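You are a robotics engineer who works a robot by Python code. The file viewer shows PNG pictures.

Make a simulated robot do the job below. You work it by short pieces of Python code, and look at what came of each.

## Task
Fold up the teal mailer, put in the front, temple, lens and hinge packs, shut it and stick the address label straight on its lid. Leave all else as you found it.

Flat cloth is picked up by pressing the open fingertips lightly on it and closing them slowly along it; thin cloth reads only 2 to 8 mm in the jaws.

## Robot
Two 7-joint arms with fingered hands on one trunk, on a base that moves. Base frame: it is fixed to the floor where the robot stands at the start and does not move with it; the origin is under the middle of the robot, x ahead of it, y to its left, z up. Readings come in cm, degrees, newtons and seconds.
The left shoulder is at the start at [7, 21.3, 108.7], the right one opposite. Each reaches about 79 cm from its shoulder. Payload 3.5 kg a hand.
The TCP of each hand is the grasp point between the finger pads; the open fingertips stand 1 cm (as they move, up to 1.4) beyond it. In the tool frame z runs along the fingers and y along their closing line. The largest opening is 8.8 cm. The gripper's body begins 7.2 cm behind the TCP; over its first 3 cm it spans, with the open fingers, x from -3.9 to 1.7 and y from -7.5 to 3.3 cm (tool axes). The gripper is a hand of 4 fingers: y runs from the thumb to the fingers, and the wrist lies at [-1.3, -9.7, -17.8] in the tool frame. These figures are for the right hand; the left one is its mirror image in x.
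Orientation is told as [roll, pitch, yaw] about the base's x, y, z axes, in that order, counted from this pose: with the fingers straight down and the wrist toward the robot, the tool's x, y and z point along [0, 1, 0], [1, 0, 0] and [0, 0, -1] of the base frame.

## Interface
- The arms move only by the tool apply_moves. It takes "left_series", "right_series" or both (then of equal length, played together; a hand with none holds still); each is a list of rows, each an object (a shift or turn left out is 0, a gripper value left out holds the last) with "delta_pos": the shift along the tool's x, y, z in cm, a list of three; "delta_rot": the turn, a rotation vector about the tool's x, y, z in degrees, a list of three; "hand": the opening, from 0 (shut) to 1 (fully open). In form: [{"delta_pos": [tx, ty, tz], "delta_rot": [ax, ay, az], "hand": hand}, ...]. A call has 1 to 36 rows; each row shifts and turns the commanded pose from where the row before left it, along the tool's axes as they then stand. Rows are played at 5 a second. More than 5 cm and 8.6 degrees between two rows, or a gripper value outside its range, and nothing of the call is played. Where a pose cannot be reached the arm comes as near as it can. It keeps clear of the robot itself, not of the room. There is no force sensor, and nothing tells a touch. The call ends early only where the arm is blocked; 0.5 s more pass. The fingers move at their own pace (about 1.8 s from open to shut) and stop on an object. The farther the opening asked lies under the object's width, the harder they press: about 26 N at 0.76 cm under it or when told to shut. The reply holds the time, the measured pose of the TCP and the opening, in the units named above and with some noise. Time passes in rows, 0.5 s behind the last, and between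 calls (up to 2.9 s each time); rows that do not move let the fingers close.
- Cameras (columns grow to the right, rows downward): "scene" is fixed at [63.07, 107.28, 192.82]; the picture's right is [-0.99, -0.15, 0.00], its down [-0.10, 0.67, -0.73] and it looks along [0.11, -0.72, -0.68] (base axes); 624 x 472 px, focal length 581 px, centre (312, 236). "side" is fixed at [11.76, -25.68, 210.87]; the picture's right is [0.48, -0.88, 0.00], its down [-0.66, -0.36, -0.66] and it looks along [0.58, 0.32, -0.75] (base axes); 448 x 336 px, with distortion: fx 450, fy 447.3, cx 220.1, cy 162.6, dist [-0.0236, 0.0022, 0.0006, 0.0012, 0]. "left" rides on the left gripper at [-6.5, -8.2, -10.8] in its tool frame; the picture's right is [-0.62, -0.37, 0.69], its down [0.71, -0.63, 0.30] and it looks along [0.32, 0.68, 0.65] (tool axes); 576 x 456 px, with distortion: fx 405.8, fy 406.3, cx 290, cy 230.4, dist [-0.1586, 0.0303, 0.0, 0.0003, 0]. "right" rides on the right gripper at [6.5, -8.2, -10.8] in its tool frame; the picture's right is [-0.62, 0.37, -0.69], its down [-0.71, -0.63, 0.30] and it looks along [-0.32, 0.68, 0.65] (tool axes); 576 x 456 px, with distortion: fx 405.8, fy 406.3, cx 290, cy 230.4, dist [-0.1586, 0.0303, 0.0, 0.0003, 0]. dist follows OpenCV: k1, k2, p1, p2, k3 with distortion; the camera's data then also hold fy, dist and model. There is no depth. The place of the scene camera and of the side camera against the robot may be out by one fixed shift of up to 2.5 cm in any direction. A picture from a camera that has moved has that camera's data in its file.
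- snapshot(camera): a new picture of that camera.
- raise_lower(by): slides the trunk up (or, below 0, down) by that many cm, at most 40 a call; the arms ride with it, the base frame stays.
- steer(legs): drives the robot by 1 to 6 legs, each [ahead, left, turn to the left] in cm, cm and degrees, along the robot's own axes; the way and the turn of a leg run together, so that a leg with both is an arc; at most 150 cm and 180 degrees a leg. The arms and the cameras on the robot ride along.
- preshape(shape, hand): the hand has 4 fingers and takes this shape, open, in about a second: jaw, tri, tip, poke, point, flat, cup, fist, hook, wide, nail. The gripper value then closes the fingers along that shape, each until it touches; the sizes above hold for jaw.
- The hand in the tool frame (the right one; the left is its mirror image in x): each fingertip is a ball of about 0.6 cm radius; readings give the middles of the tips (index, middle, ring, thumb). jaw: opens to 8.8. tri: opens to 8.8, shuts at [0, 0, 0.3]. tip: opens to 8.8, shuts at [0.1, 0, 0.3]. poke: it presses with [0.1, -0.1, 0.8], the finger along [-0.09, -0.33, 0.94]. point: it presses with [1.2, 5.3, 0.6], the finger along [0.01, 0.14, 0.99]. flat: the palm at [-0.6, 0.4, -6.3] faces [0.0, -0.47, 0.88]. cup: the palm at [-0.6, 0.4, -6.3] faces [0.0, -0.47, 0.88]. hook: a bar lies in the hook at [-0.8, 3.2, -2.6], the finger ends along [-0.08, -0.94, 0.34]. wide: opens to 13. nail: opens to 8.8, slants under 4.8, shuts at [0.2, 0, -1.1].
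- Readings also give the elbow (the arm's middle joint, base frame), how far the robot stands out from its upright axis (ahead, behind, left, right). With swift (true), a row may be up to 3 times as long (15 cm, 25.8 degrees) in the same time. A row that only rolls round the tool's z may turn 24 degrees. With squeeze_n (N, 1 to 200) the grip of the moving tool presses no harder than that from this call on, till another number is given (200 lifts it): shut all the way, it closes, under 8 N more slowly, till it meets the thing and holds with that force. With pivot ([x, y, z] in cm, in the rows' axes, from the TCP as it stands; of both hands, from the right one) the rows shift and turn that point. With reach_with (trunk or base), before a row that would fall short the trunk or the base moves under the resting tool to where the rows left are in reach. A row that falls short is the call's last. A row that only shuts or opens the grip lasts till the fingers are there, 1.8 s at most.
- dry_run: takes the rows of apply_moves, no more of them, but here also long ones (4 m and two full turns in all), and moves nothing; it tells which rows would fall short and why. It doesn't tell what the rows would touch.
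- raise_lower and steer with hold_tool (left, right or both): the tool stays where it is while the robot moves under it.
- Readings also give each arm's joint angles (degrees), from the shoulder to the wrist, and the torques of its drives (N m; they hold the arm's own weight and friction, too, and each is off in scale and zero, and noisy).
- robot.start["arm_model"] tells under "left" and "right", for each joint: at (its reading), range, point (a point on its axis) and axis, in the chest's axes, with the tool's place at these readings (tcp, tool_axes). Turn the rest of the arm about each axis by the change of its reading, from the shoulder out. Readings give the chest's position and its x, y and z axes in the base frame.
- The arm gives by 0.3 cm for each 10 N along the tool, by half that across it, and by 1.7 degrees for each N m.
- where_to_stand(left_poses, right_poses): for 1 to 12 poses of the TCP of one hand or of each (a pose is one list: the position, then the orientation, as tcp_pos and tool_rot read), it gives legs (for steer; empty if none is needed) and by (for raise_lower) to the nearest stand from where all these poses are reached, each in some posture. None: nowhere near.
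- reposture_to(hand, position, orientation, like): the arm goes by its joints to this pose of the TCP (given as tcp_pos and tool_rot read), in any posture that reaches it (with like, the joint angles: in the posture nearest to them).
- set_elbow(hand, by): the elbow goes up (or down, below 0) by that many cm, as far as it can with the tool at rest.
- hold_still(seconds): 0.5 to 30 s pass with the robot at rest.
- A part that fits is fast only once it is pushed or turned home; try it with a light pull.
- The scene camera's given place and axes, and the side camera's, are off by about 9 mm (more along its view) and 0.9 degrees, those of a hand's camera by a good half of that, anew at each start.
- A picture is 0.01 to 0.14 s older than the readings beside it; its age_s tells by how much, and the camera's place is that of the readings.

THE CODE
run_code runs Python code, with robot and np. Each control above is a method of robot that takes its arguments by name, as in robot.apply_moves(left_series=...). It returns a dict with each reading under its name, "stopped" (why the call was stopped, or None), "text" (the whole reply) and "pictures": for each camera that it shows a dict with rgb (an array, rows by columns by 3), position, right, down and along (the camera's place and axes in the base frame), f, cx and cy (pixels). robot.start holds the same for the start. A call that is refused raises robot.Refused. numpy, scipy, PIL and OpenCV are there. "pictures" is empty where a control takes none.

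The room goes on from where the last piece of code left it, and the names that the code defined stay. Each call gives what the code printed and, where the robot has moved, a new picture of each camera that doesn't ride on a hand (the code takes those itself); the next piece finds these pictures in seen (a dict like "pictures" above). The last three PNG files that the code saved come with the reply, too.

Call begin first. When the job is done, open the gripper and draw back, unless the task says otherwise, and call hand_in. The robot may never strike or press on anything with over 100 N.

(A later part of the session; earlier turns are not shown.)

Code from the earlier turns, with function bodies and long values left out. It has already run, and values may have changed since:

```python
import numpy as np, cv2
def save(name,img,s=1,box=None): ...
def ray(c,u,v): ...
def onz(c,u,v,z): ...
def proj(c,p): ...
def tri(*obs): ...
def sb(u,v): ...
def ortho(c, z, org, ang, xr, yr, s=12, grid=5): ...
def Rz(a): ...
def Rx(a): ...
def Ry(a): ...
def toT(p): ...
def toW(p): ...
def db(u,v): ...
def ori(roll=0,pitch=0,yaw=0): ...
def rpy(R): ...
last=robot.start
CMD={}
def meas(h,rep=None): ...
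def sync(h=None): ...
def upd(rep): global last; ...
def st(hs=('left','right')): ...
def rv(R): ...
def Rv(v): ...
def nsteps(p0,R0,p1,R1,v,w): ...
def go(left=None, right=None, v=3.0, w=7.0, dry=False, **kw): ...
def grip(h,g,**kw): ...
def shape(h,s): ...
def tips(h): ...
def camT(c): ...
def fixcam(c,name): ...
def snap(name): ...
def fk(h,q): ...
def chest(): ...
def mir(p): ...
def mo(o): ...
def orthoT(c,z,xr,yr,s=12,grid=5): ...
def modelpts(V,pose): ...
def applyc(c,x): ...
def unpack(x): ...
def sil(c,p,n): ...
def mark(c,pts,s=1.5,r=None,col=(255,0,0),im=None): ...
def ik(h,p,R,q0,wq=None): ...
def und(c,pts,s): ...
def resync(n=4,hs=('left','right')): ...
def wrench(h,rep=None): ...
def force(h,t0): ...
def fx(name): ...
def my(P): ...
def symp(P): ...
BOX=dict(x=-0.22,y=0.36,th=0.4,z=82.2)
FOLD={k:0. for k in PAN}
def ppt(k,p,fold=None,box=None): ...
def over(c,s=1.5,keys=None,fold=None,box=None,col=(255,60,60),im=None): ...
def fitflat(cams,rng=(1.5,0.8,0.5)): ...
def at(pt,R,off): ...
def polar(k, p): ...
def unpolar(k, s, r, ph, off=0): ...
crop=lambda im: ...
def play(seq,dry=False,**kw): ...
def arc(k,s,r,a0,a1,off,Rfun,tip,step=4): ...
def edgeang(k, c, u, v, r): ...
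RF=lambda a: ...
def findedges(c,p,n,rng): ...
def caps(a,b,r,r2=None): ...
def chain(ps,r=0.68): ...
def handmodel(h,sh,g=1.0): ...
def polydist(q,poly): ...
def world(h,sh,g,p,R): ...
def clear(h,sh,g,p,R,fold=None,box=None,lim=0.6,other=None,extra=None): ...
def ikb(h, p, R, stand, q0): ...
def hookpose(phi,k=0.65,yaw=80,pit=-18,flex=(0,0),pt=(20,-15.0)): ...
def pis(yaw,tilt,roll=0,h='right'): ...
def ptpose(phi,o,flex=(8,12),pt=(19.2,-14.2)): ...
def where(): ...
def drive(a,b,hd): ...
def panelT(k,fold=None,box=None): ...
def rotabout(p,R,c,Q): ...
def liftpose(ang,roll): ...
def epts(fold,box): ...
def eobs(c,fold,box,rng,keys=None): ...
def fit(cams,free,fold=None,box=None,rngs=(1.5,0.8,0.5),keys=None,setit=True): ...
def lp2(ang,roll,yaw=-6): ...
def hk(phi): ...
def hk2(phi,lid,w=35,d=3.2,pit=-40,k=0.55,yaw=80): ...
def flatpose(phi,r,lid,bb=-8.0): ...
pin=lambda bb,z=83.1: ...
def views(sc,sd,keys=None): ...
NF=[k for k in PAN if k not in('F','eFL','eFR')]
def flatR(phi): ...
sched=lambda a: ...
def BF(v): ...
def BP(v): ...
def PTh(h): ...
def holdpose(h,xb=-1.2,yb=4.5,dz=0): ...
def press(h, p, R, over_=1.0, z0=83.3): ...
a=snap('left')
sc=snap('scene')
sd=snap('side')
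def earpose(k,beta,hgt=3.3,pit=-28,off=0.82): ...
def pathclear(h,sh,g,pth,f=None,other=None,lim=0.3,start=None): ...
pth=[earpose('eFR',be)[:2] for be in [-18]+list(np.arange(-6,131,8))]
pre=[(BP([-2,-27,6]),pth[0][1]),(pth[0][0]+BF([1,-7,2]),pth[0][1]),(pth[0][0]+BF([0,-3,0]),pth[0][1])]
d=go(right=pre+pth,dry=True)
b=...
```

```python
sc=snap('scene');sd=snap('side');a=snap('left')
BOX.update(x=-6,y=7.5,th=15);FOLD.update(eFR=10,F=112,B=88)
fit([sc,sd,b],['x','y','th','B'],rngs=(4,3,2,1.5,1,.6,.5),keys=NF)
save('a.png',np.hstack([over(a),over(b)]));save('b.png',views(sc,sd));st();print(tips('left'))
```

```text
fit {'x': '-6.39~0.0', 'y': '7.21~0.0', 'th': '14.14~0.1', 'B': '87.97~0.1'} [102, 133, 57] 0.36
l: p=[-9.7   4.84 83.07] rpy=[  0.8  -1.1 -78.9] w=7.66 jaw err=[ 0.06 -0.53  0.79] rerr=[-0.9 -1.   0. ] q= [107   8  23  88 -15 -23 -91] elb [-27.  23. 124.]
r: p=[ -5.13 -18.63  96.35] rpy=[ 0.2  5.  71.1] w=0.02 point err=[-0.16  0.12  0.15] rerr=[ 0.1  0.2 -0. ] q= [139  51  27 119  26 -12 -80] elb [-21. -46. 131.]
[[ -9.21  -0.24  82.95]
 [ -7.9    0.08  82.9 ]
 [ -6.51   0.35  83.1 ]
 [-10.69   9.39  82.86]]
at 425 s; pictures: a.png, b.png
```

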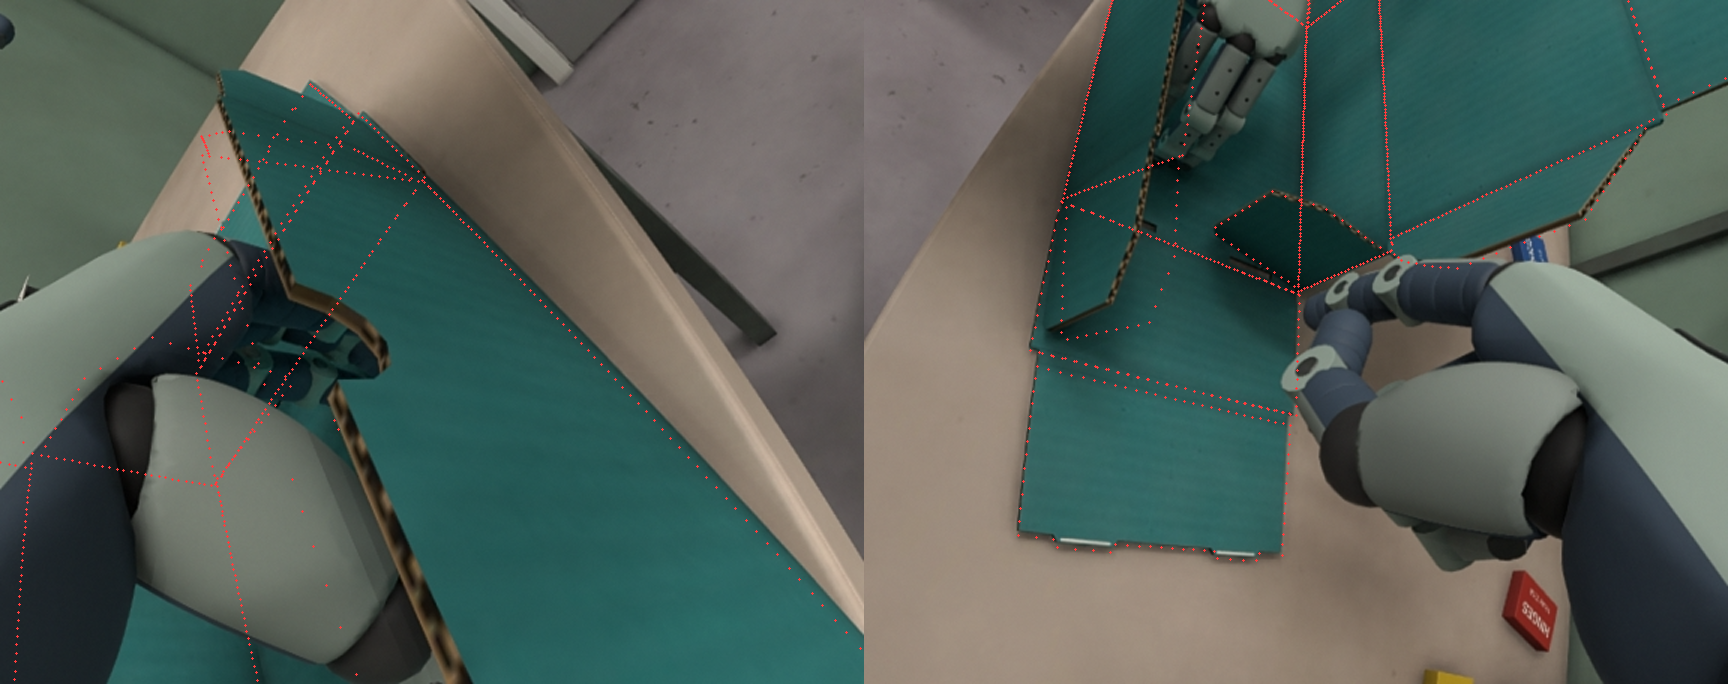

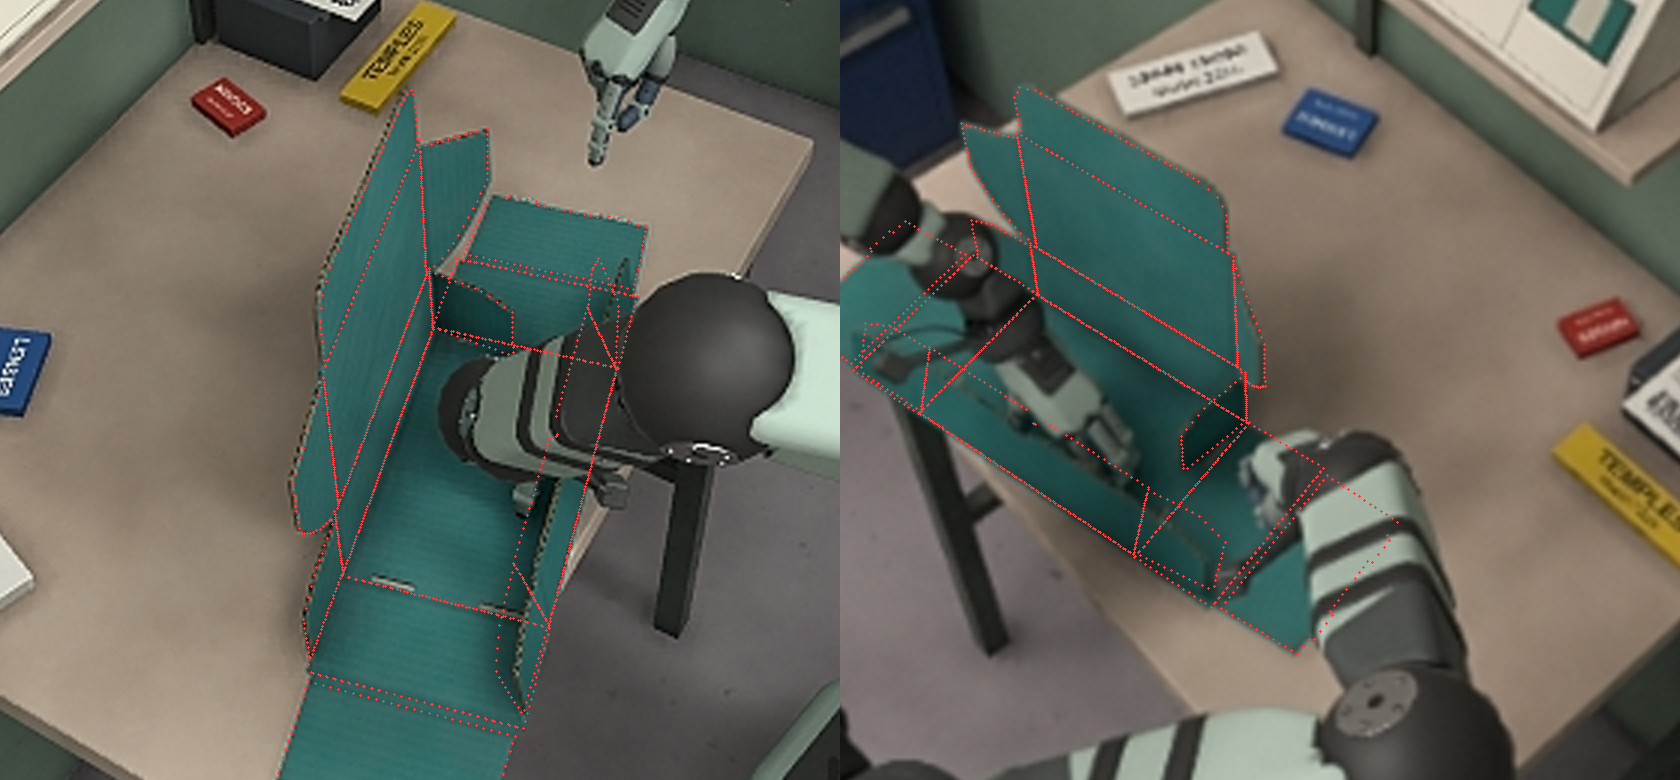

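```python
FOLD.update(F=98,eFR=4)
def proppose(h,roll,xb=-4.3,yb=2.5,dz=0.0):
    sg=1 if h=='left' else -1
    R=Rz(BOX['th'])@Ry(-roll)@ori(0,0,-sg*88)
    return BP([xb,sg*yb,dz]),R
for roll in(0,10,15,20):
    p,R=proppose('left',roll,dz=0.9)
    for F_ in range(100,50,-1):
        s=clear('left','jaw',1,p,R,{**FOLD,'F':F_},lim=0)
        if '/F' not in s and 'eFL' not in s: break
    print(roll,F_,clear('left','jaw',1,p,R,{**FOLD,'F':F_},lim=0.5))
go(left=(CMD['left'][0]+[0,0,2.2],),v=1)
p,R=proppose('left',0)
go(left=[(CMD['left'][0]+BF([0.8,0,0]),),(np.r_[p[:2],84.6],R)],v=1.5)
press('left',p,R,over_=1.2)
go(left=(None,proppose('left',18)[1]),w=3)
st(['left']);print(tips('left'))
a=snap('left');b=snap('right');sc=snap('scene');sd=snap('side')
fit([sc,sd,b],['x','y','th','B'],rngs=(1.5,1,.6,.5),keys=NF)
FOLD['F']=80
save('a.png',np.hstack([over(a),over(b)]))
```

```text
0 100 middle/base:-0.2 index/base:-0.1 middle/table:-0.0 thumb/base:-0.0 index/table:0.1 ring/base:0.1 thumb/table:0.1 thenar/F:0.2 ring/table:0.3 index/F:0.4
10 92 index/base:-0.1 thumb/base:-0.1 index/table:0.0 middle/base:0.0 thenar/F:0.0 thumb/table:0.1 middle/table:0.2 palm/F:0.2 index/F:0.3
15 86 index/base:-0.1 thumb/base:-0.1 index/table:0.0 middle/base:0.1 thenar/F:0.1 thumb/table:0.1 palm/F:0.2 middle/table:0.3 index/F:0.4
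20 81 index/base:-0.2 thumb/base:-0.1 index/table:-0.0 palm/F:0.1 thenar/F:0.1 thumb/table:0.1 middle/base:0.2 index/F:0.4 middle/table:0.4
l: p=[-11.58   8.34  83.13] rpy=[ 18.   -0.6 -73.9] w=7.81 jaw err=[-0.41 -0.25  0.97] rerr=[ 0.  -0.   0.1] q= [ 111   14   16  106  -20    4 -105] elb [-29.  26. 126.]
[[-10.57   3.5   82.9 ]
 [ -9.23   3.72  83.26]
 [ -8.09   4.12  83.79]
 [-12.97  13.16  83.07]]
fit {'x': '-6.39~0.0', 'y': '7.17~0.0', 'th': '14.20~0.1', 'B': '87.97~0.1'} [88, 101, 51] 0.4
at 436 s; pictures: scene, side, a.png
```

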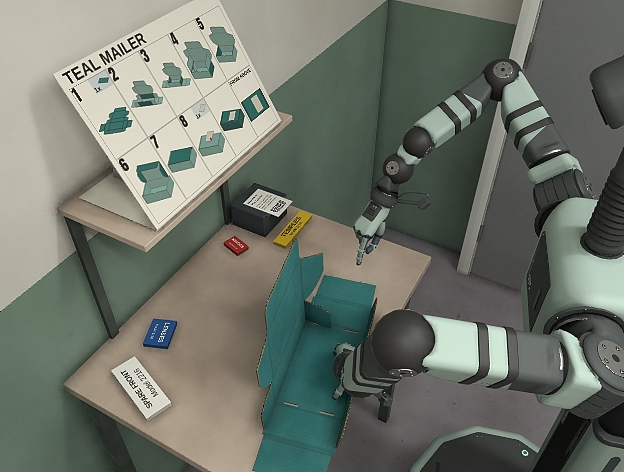

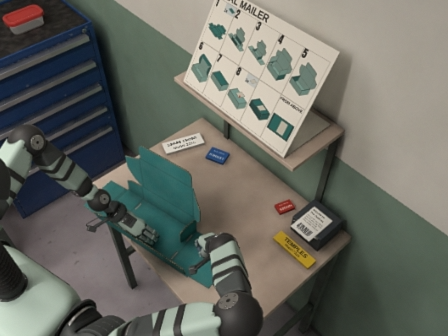

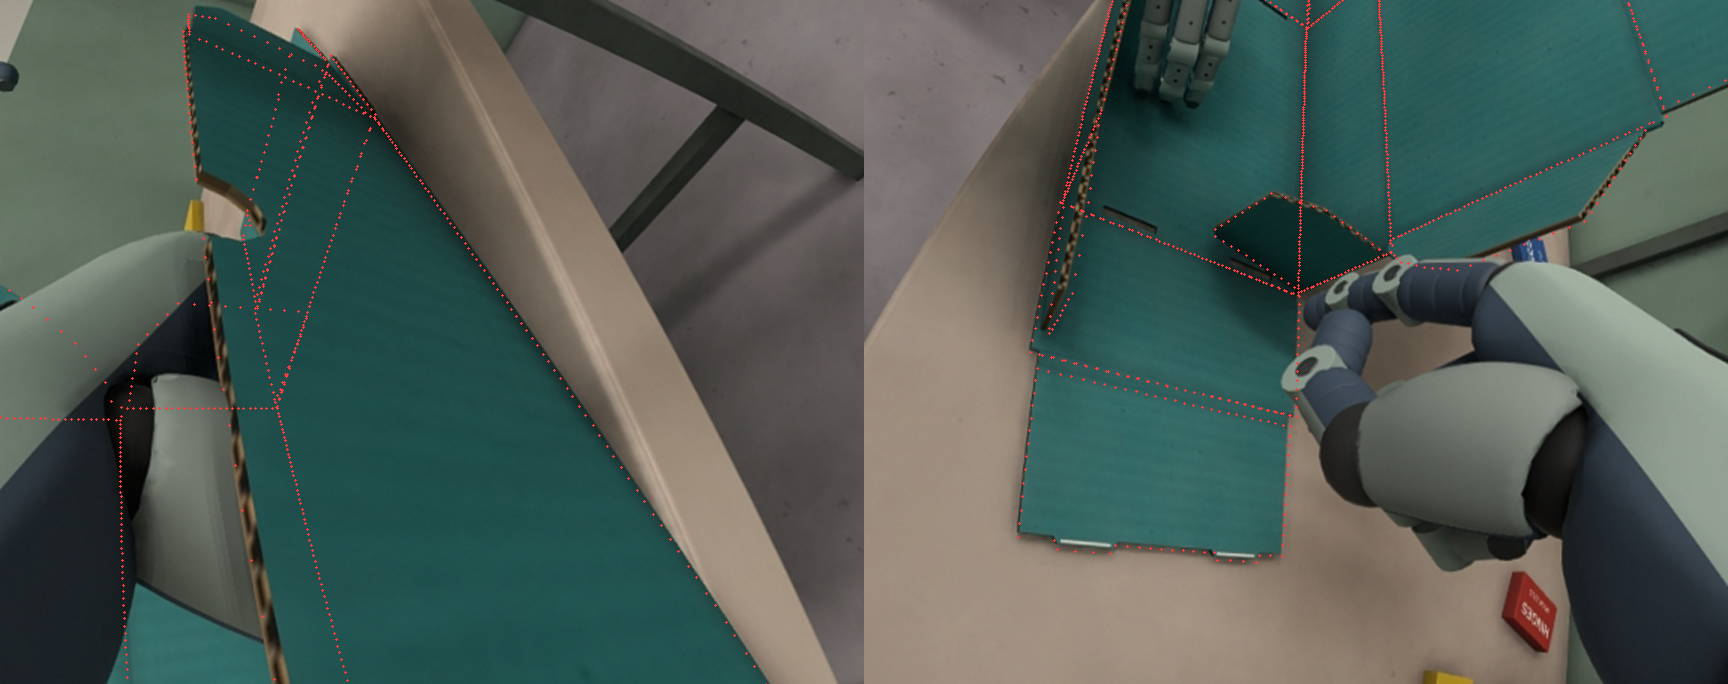

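```python
def earpose(k,beta,hgt=3.3,pit=-28,off=0.82,wall=None):
    sg=1 if k[-1]=='L' else -1;h='left' if sg>0 else 'right';fr=k[1]=='F'
    f={**FOLD,k:beta}
    if wall: f[k[1]]=wall
    yaw=np.interp(beta,[0,130],[76,105]) if fr else np.interp(beta,[0,40,130],[90,90,65])
    r=np.interp(beta,[0,60],[5.6,5.2])
    R=Rz(BOX['th'])@ori(0,pit,-sg*yaw)
    q=ppt(k,[(-1 if fr else 1)*(7.5+hgt),sg*(11.45+r),-off],f)
    return at(q,R,PTh(h)),R,f
pth=[earpose('eFR',be)[:2] for be in [-18]+list(np.arange(-6,131,8))]
pre=[(BP([-2,-27,6]),pth[0][1]),(pth[0][0]+BF([1,-7,2]),pth[0][1]),(pth[0][0]+BF([0,-3,0]),pth[0][1])]
print(pathclear('right','point',1,pre+[pth[0]]))
for be in (0,30,60,100,130): print(clear('right','point',1,*earpose('eFR',be),other=('left','jaw',1,*meas('left'))))
d=go(right=pre+pth,dry=True);print(d[:200])
if d.startswith('every'):
    go(right=pre+[pth[0]],v=2.5);go(right=pth[1:8],v=1);FOLD['eFR']=42
    save('a.png',np.hstack([over(snap('left')),over(snap('right'))]))
```

```text
[]
index/eFR:0.0
index/eFR:0.0
index/eFR:0.0
index/eFR:0.0
index/eFR:0.0
every row is in reach
right fingertips at the last pose, as now bent (base frame): [[66.9, 23.7, 86.3], [70.0, 16.7, 87.8], [71.4, 16.4, 88.1], [67.1, 20.3, 87.1]]
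at 445 s; pictures: scene, side, a.png
```

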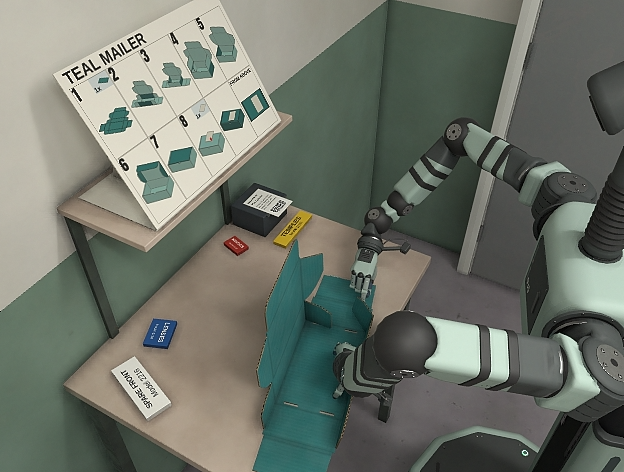

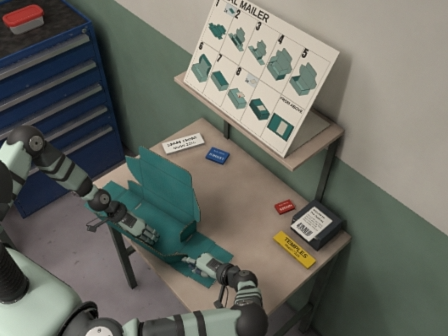

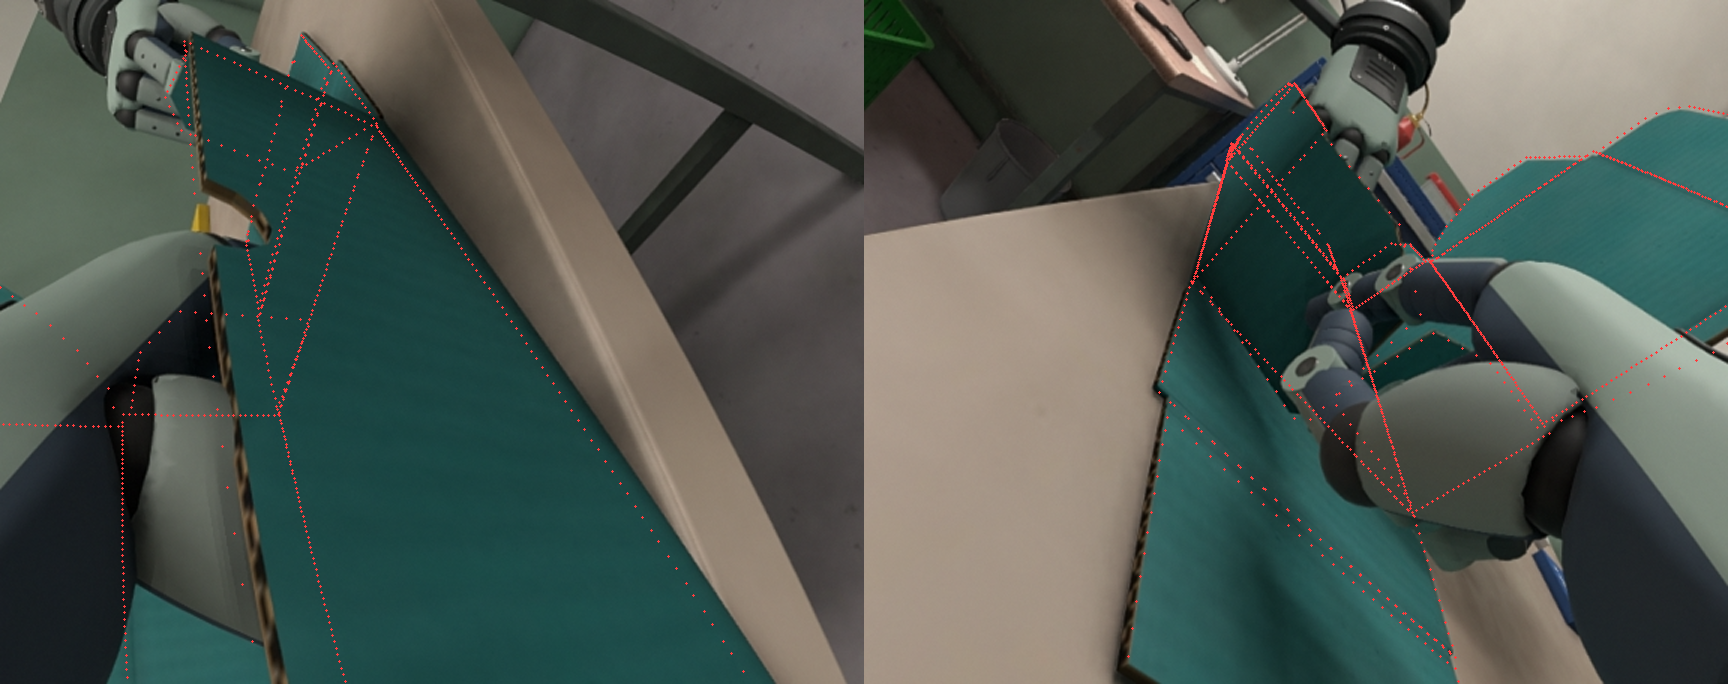

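```python
go(right=pth[8:13],v=1)
go(right=[earpose('eFR',be,wall=w_)[:2] for be,w_ in [(90,81),(98,83),(106,85),(114,87),(122,88),(130,88)]],left=[(None,proppose('left',r_)[1]) for r_ in (17,15,13,12,11,10)],v=1)
FOLD.update(eFR=130,F=88);i1=over(snap('right'))
upd(robot.hold_still(seconds=8))
go(right=[earpose('eFR',be)[:2] for be in (120,110,100,90,80)],v=1.5)
go(right=[(CMD['right'][0]+BF([0,-4,2]),),(BP([1,-20,14]),Rz(BOX['th'])@ori(0,5,65))],v=2.5)
FOLD.update(eFR=98,F=89)
b=snap('right');sc=snap('scene');sd=snap('side');fit([sc,sd,b],['x','y','th','B'],rngs=(1.5,1,.6,.5),keys=NF)
save('a.png',np.hstack([i1,over(b)]))
```

```text
fit {'x': '-6.52~0.0', 'y': '7.23~0.0', 'th': '13.94~0.1', 'B': '87.70~0.1'} [91, 109, 46] 0.26
at 466 s; pictures: scene, side, a.png
```

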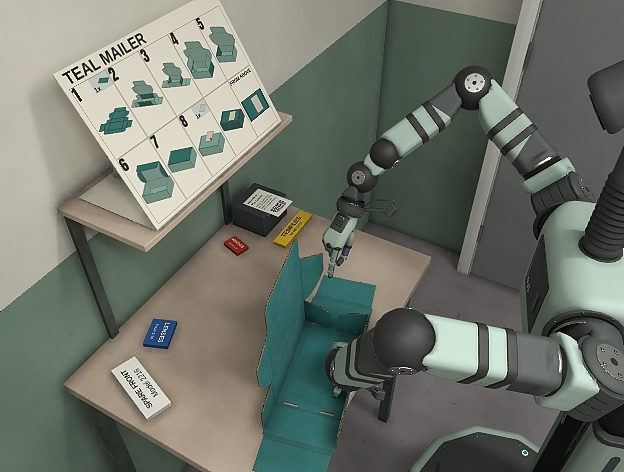

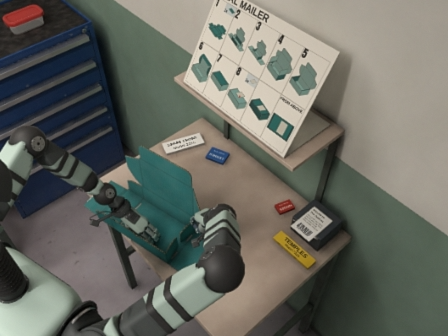

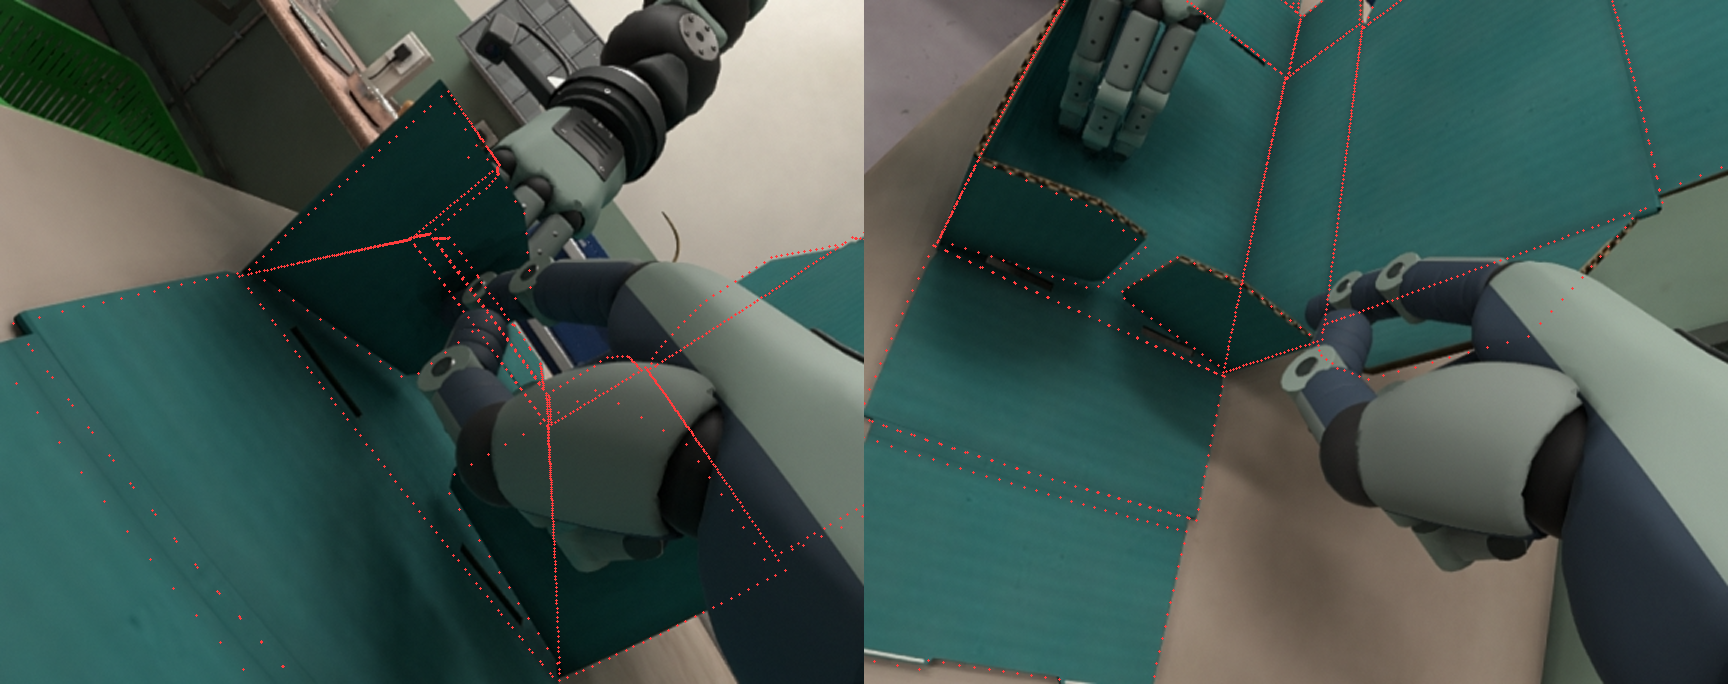

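```python
FOLD.update(eFR=100,F=88)
go(left=[(CMD['left'][0]+[0,0,2],),(BP([-2.5,4,11]),proppose('left',5)[1]),(BP([-4,22,14]),Rz(BOX['th'])@ori(0,0,-60))],right=[(BP([-4,-22,14]),)],v=2.5)
def standB(x,y,h):
    p=BP([x,y,0]);return p[0],p[1],BOX['th']+h
drive(*standB(-46.6,6.9,-10.4))
shape('left','point');shape('right','jaw')
p,R=proppose('right',8,xb=-2.4,yb=2.0)
pth=[(BP([-5,-14,14]),R),(p+[0,0,11],R),(p+[0,0,2.4],R)]
print(pathclear('right','jaw',1,pth));print(go(right=pth,dry=True)[:100]);st()
```

```text
stand [-53.8   3.    3.3]
[]
every row is in reach
right fingertips at the last pose, as now bent (base frame): [[69.0, 35.1, 84.
l: p=[-8.18 31.35 96.2 ] rpy=[  0.1  -0.1 -59.1] w=0.0 point err=[ 0.    0.   -0.01] rerr=[0. 0. 0.] q= [144  37  -1 108 -10 -27 -83] elb [-33.  43. 135.]
r: p=[ -7.32 -12.32  96.32] rpy=[-0.   5.  65.9] w=7.96 jaw err=[0. 0. 0.] rerr=[0. 0. 0.] q= [140  40  23 116  15 -18 -79] elb [-27. -35. 134.]
at 479 s; pictures: scene, side
```

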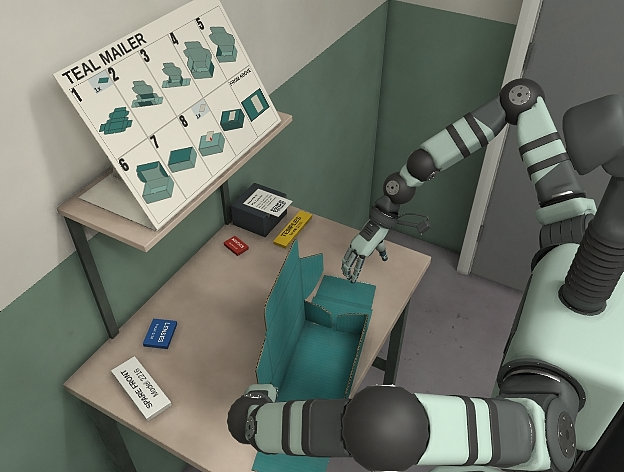

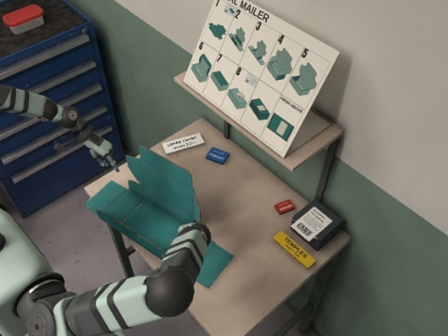

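```python
go(right=pth,v=2.5);press('right',p,R,over_=1.2);st(['right'])
sc=snap('scene');sd=snap('side');a=snap('left');fit([sc,sd,a],['x','y','th','B'],rngs=(1.5,1,.6,.5),keys=NF)
pth=[earpose('eBL',be,wall=90)[:2] for be in [-14]+list(np.arange(-6,131,8))]
pre=[(BP([4,27,9]),pth[0][1]),(pth[0][0]+BF([0,5,1.5]),pth[0][1])]
print(pathclear('left','point',1,pre+[pth[0]]))
for be in (0,30,60,100,130): print(clear('left','point',1,*earpose('eBL',be,wall=90),other=('right','jaw',1,*meas('right'))))
d=go(left=pre+pth,dry=True);print(d[:200])
if d.startswith('every'):
    go(left=pre+[pth[0]],v=2.5);go(left=pth[1:8],v=1);FOLD.update(eBL=42,B=91)
    save('a.png',np.hstack([over(snap('left')),over(snap('right'))]))
```

```text
r: p=[-8.31  4.88 82.99] rpy=[ -8.4  -1.3 101.9] w=8.56 jaw err=[0.06 0.16 0.98] rerr=[ 1.1 -0.2 -0.1] q= [ 105   15   34   96   -3  -13 -104] elb [-17. -22. 123.]
fit {'x': '-6.48~0.0', 'y': '7.20~0.0', 'th': '13.79~0.1', 'B': '87.53~0.1'} [70, 159, 29] 0.25
[]
index/eBL:0.0
index/eBL:0.0
index/eBL:0.0
index/eBL:0.0
index/eBL:0.0
every row is in reach
left fingertips at the last pose, as now bent (base frame): [[75.4, 40.3, 85.4], [74.9, 48.0, 86.9], [76.0, 48.8, 87.3], [74.0, 43.6, 86.2]]
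at 492 s; pictures: scene, side, a.png
```

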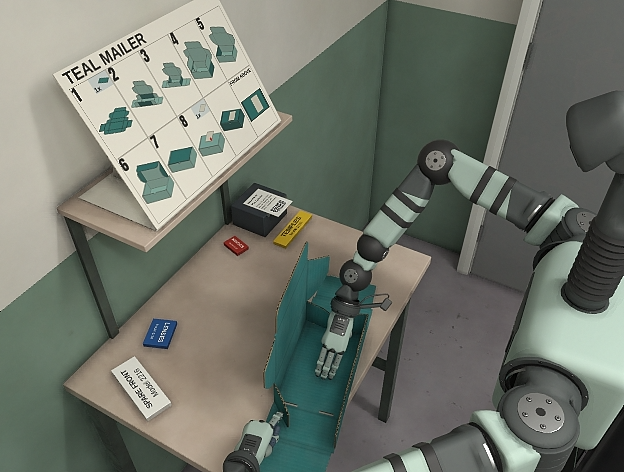

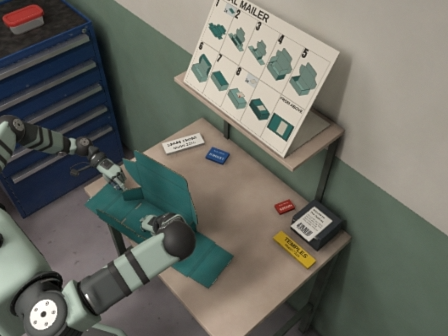

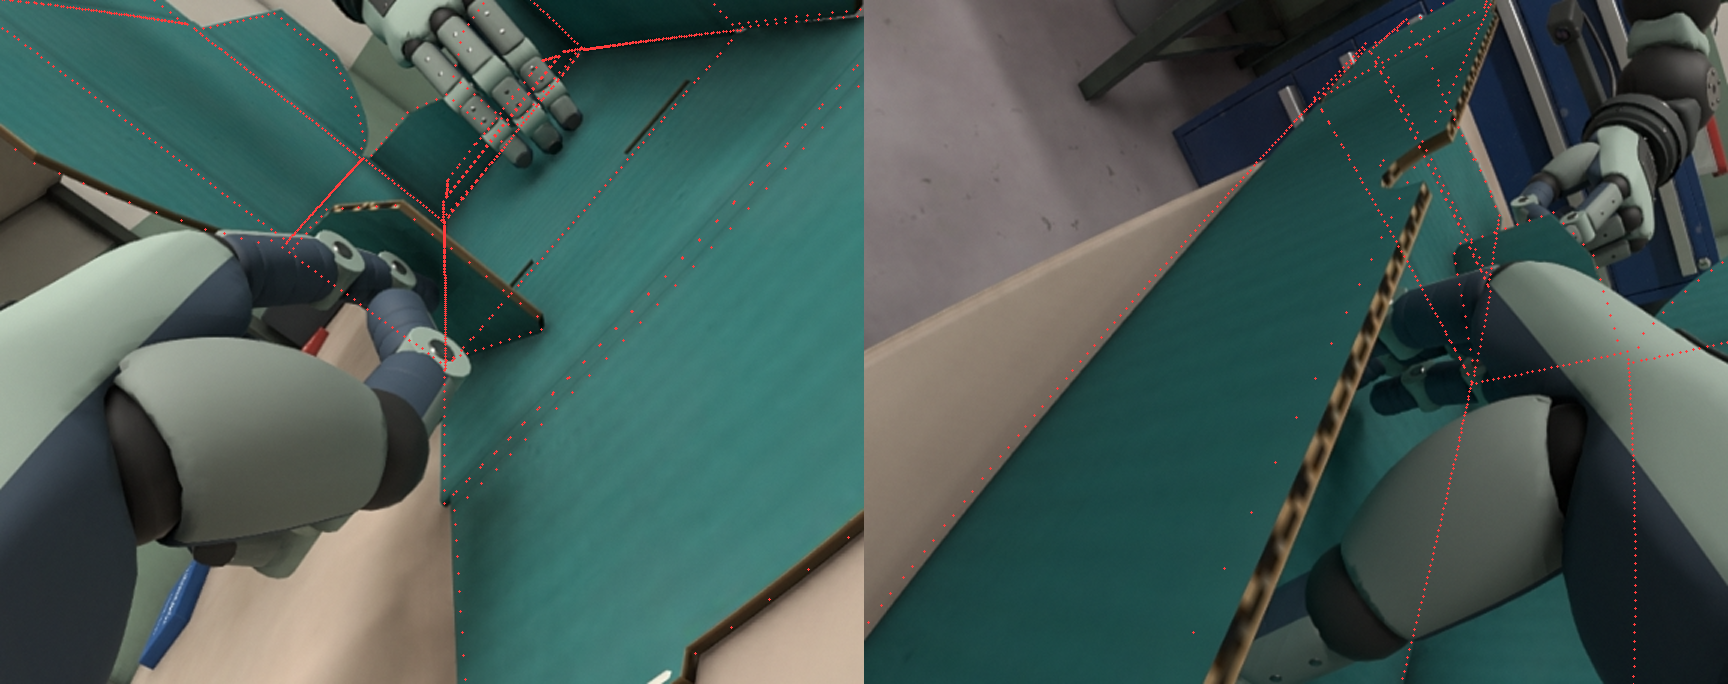

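```python
go(left=[earpose('eBL',be,wall=89)[:2] for be in np.arange(50,131,8)],v=1)
upd(robot.hold_still(seconds=7))
go(left=[earpose('eBL',be,wall=89)[:2] for be in (120,110,100,90,80)],v=1.5)
FOLD.update(eBL=98,B=87,F=90)
pth=[earpose('eFL',be,wall=90)[:2] for be in [-18]+list(np.arange(-6,131,8))]
pre=[(CMD['left'][0]+BF([0,5,1]),CMD['left'][1]),(BP([-2,27,4]),pth[0][1]),(pth[0][0]+BF([1,7,1.5]),pth[0][1]),(pth[0][0]+BF([0,3,0]),pth[0][1])]
print(pathclear('left','point',1,pre+[pth[0]]))
for be in (0,30,60,100,130): print(clear('left','point',1,*earpose('eFL',be,wall=90),other=('right','jaw',1,*meas('right'))))
d=go(left=pre+pth,dry=True);print(d[:200])
if d.startswith('every'):
    go(left=pre+[pth[0]],v=2.5);go(left=pth[1:5],v=1);FOLD.update(eFL=18,F=91)
    save('a.png',np.hstack([over(snap('left')),over(snap('right'))]))
```

```text
[]
index/eFL:0.0
index/eFL:0.0
index/eFL:0.0
index/eFL:0.0
index/eFL:0.0 ring/eBL:0.6
every row is in reach
left fingertips at the last pose, as now bent (base frame): [[69.5, 41.1, 85.4], [74.1, 47.2, 86.9], [75.5, 47.1, 87.3], [70.5, 44.4, 86.2]]
at 514 s; pictures: scene, side, a.png
```

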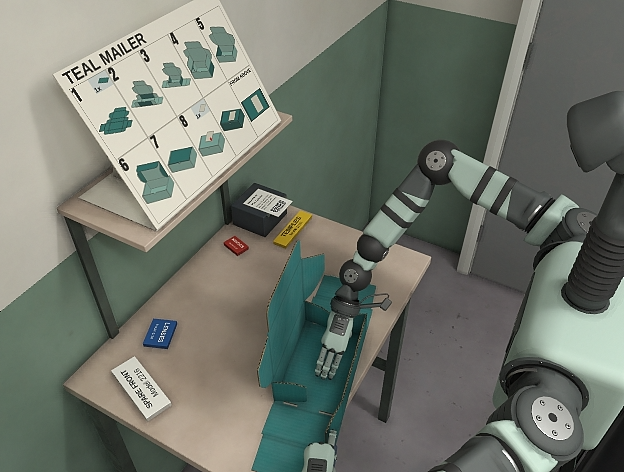

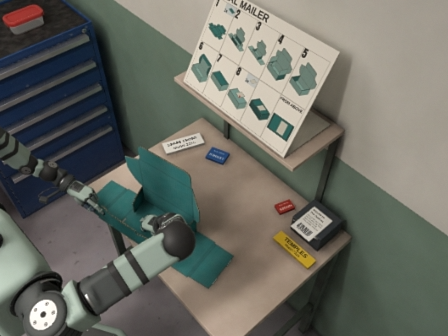

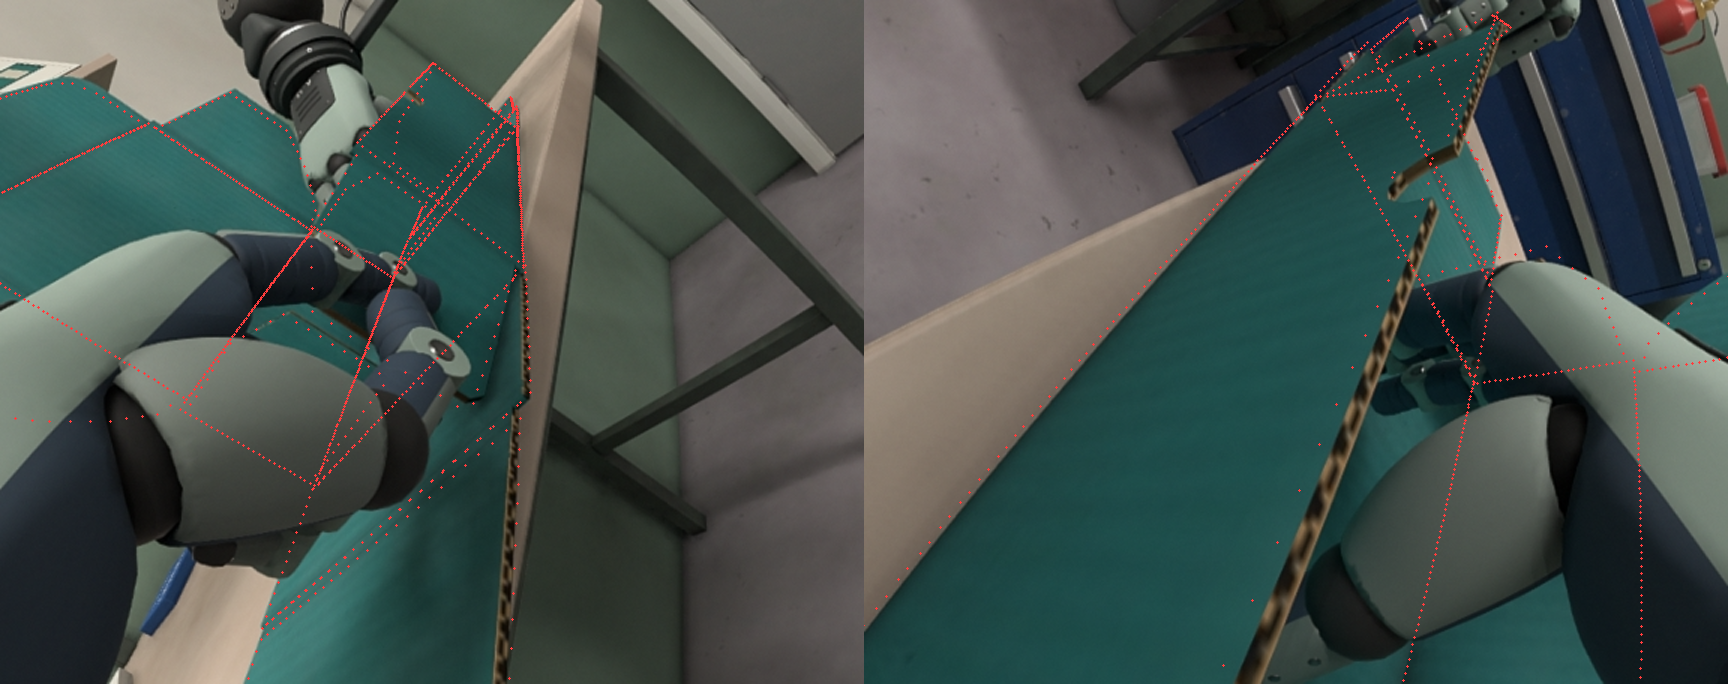

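```python
go(left=pth[5:],v=1)
upd(robot.hold_still(seconds=7))
go(left=[earpose('eFL',be,wall=90)[:2] for be in (120,110,100,90,80)],v=1.5)
go(left=[(CMD['left'][0]+BF([0,4,2]),),(BP([0,21,14]),Rz(BOX['th'])@ori(0,5,-65))],v=2.5)
FOLD.update(eFL=98,F=89)
a=snap('left');sc=snap('scene');sd=snap('side');fit([sc,sd,a],['x','y','th','B'],rngs=(1.5,1,.6,.5),keys=NF)
save('a.png',over(a,2));save('b.png',views(sc,sd))
```

```text
fit {'x': '-6.41~0.0', 'y': '7.25~0.0', 'th': '13.81~0.1', 'B': '88.68~0.1'} [104, 167, 48] 0.26
at 533 s; pictures: scene, side, a.png, b.png
```

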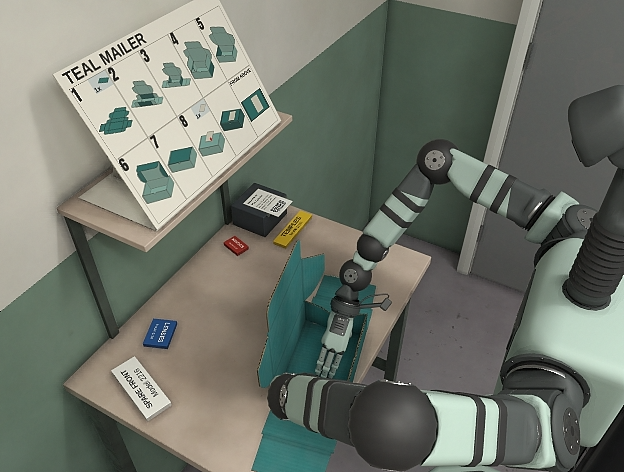

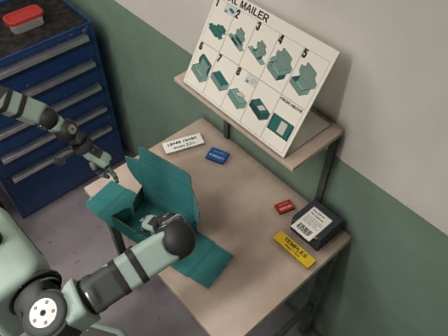

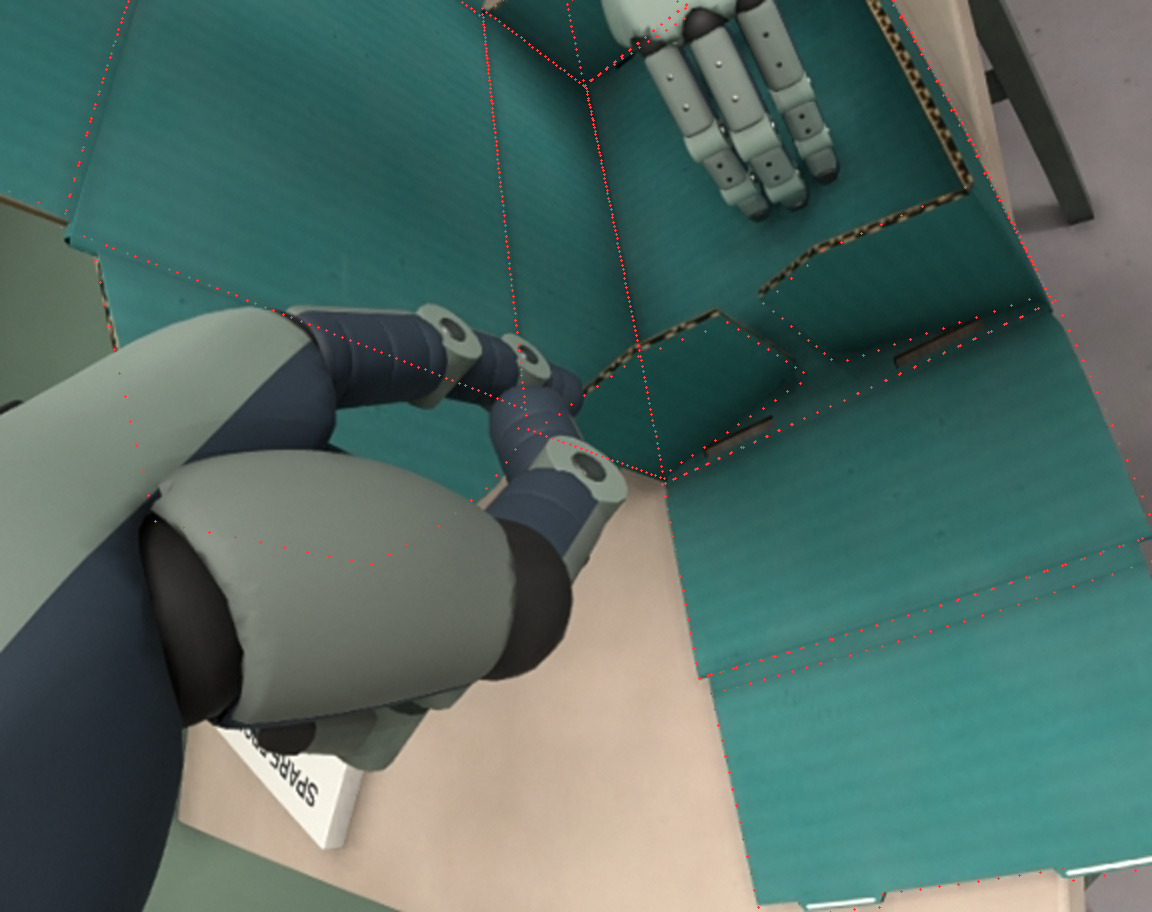

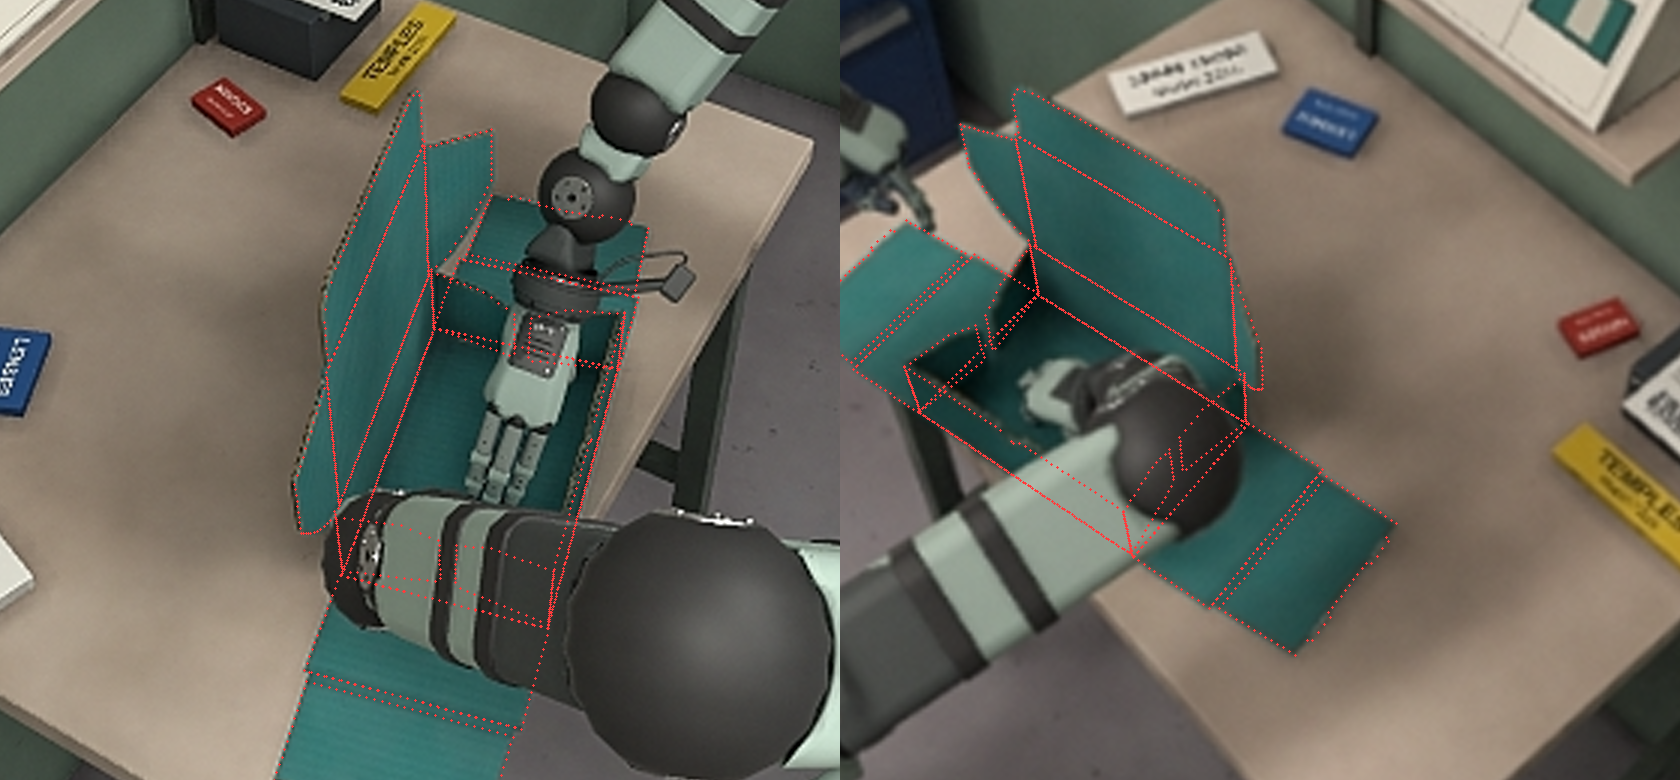

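```python
def sidepose(sd_,phi,xb=-6.2,r=6.0,o=(100,0,0)):
    sg=1 if sd_=='L' else -1;h='left' if sg>0 else 'right'
    f={**FOLD,'s'+sd_:phi};R=Rz(BOX['th'])@pis(o[0],o[1]+np.interp(phi,[10,60],[0,8]),o[2],h)
    return at(ppt('s'+sd_,[xb,sg*(11.65+r),-0.82],f),R,PTh(h)),R,f
Sx=(*where(),118);q=last['left_joint angles']
for phi in(0,10,30,60,90):
    p,R,f=sidepose('L',phi);q,e,w=ikb('left',p,R,Sx,q);print(phi,p,q,e,clear('left','point',1,p,R,f,other=('right','jaw',1,*meas('right')),lim=1),'|',clear('right','jaw',1,*meas('right'),f,lim=-0.3))
p,R,f=sidepose('L',0)
pre=[(BP([-8,30,10]),Rz(BOX['th'])@pis(80,25,0,'left')),(p+BF([-4,3,5]),R),(p+BF([-4,3,-1.5]),R),(p+BF([0,0,-1.5]),R)]
print(pathclear('left','point',1,pre));
pth=[sidepose('L',a)[:2] for a in np.arange(0,91,5)]
print(go(left=pre+pth,dry=True)[:200])
```

```text
0 [-21.95  22.64  80.26] [ 41.  52.  43.  82. -80. -24. -21.] 0.01 index/sL:0.0 index/iL:0.1 index/pL:0.1 thumb/iL:0.4 thumb/pL:0.4 palm/iL:0.5 thumb/sL:0.6 index/table:0.8 | 
10 [-21.96  22.69  81.31] [ 44.  54.  41.  86. -79. -24. -23.] 0.0 index/sL:0.0 index/pL:0.3 index/iL:0.4 thumb/iL:0.6 thumb/pL:0.6 index/table:0.8 thumb/sL:0.8 | 
30 [-21.86  22.32  83.38] [ 52.  59.  36.  97. -73. -22. -31.] 0.0 index/sL:0.0 index/pL:0.7 index/iL:1.0 | 
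60 [-21.42  20.57  85.89] [ 64.  63.  31. 110. -63. -18. -41.] 0.0 index/sL:0.0 | 
90 [-20.73  17.77  87.1 ] [ 66.  61.  31. 115. -61. -13. -44.] 0.0 index/sL:0.0 index/eFL:0.4 | 
[]
every row is in reach
left fingertips at the last pose, as now bent (base frame): [[67.3, 48.8, 86.3], [63.1, 55.2, 84.8], [63.1, 55.9, 83.6], [65.3, 51.7, 86.8]]
at 535 s; pictures: scene, side
```

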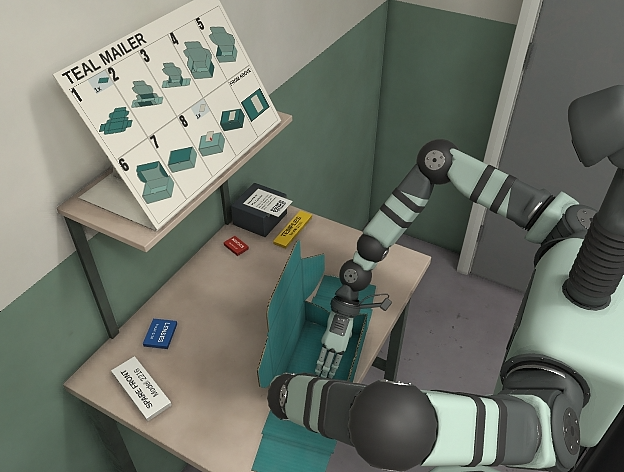

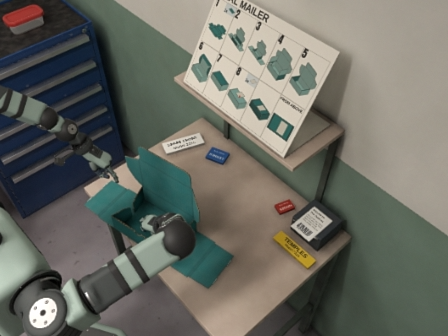

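```python
go(left=pre[:2],v=3);go(left=pre[2:],v=1.2)
i1=over(snap('left'))
go(left=pth[:10],v=0.8);FOLD['sL']=45
a=snap('left');b=snap('right');sc=snap('scene');sd=snap('side');fit([sc,sd,a],['x','y','th','sL'],rngs=(1.5,1,.6,.5))
save('a.png',np.hstack([i1,over(a)]));st()
```

```text
fit {'x': '-6.33~0.0', 'y': '7.40~0.1', 'th': '13.87~0.1', 'sL': '47.54~0.6'} [137, 164, 96] 0.54
l: p=[-21.68  21.69  84.8 ] rpy=[-84.5   0.2   3.9] w=0.0 point err=[-0.    0.08  0.04] rerr=[-0.1  0.2  0.1] q= [157 119 -29 108  -5 -32 -59] elb [-53.  50. 103.]
r: p=[-8.18  5.05 83.06] rpy=[ -8.4  -1.4 101.9] w=7.61 jaw err=[0.19 0.33 1.05] rerr=[ 1.2 -0.2 -0.1] q= [ 104   14   34   95   -3  -14 -105] elb [-17. -22. 123.]
at 550 s; pictures: scene, side, a.png
```

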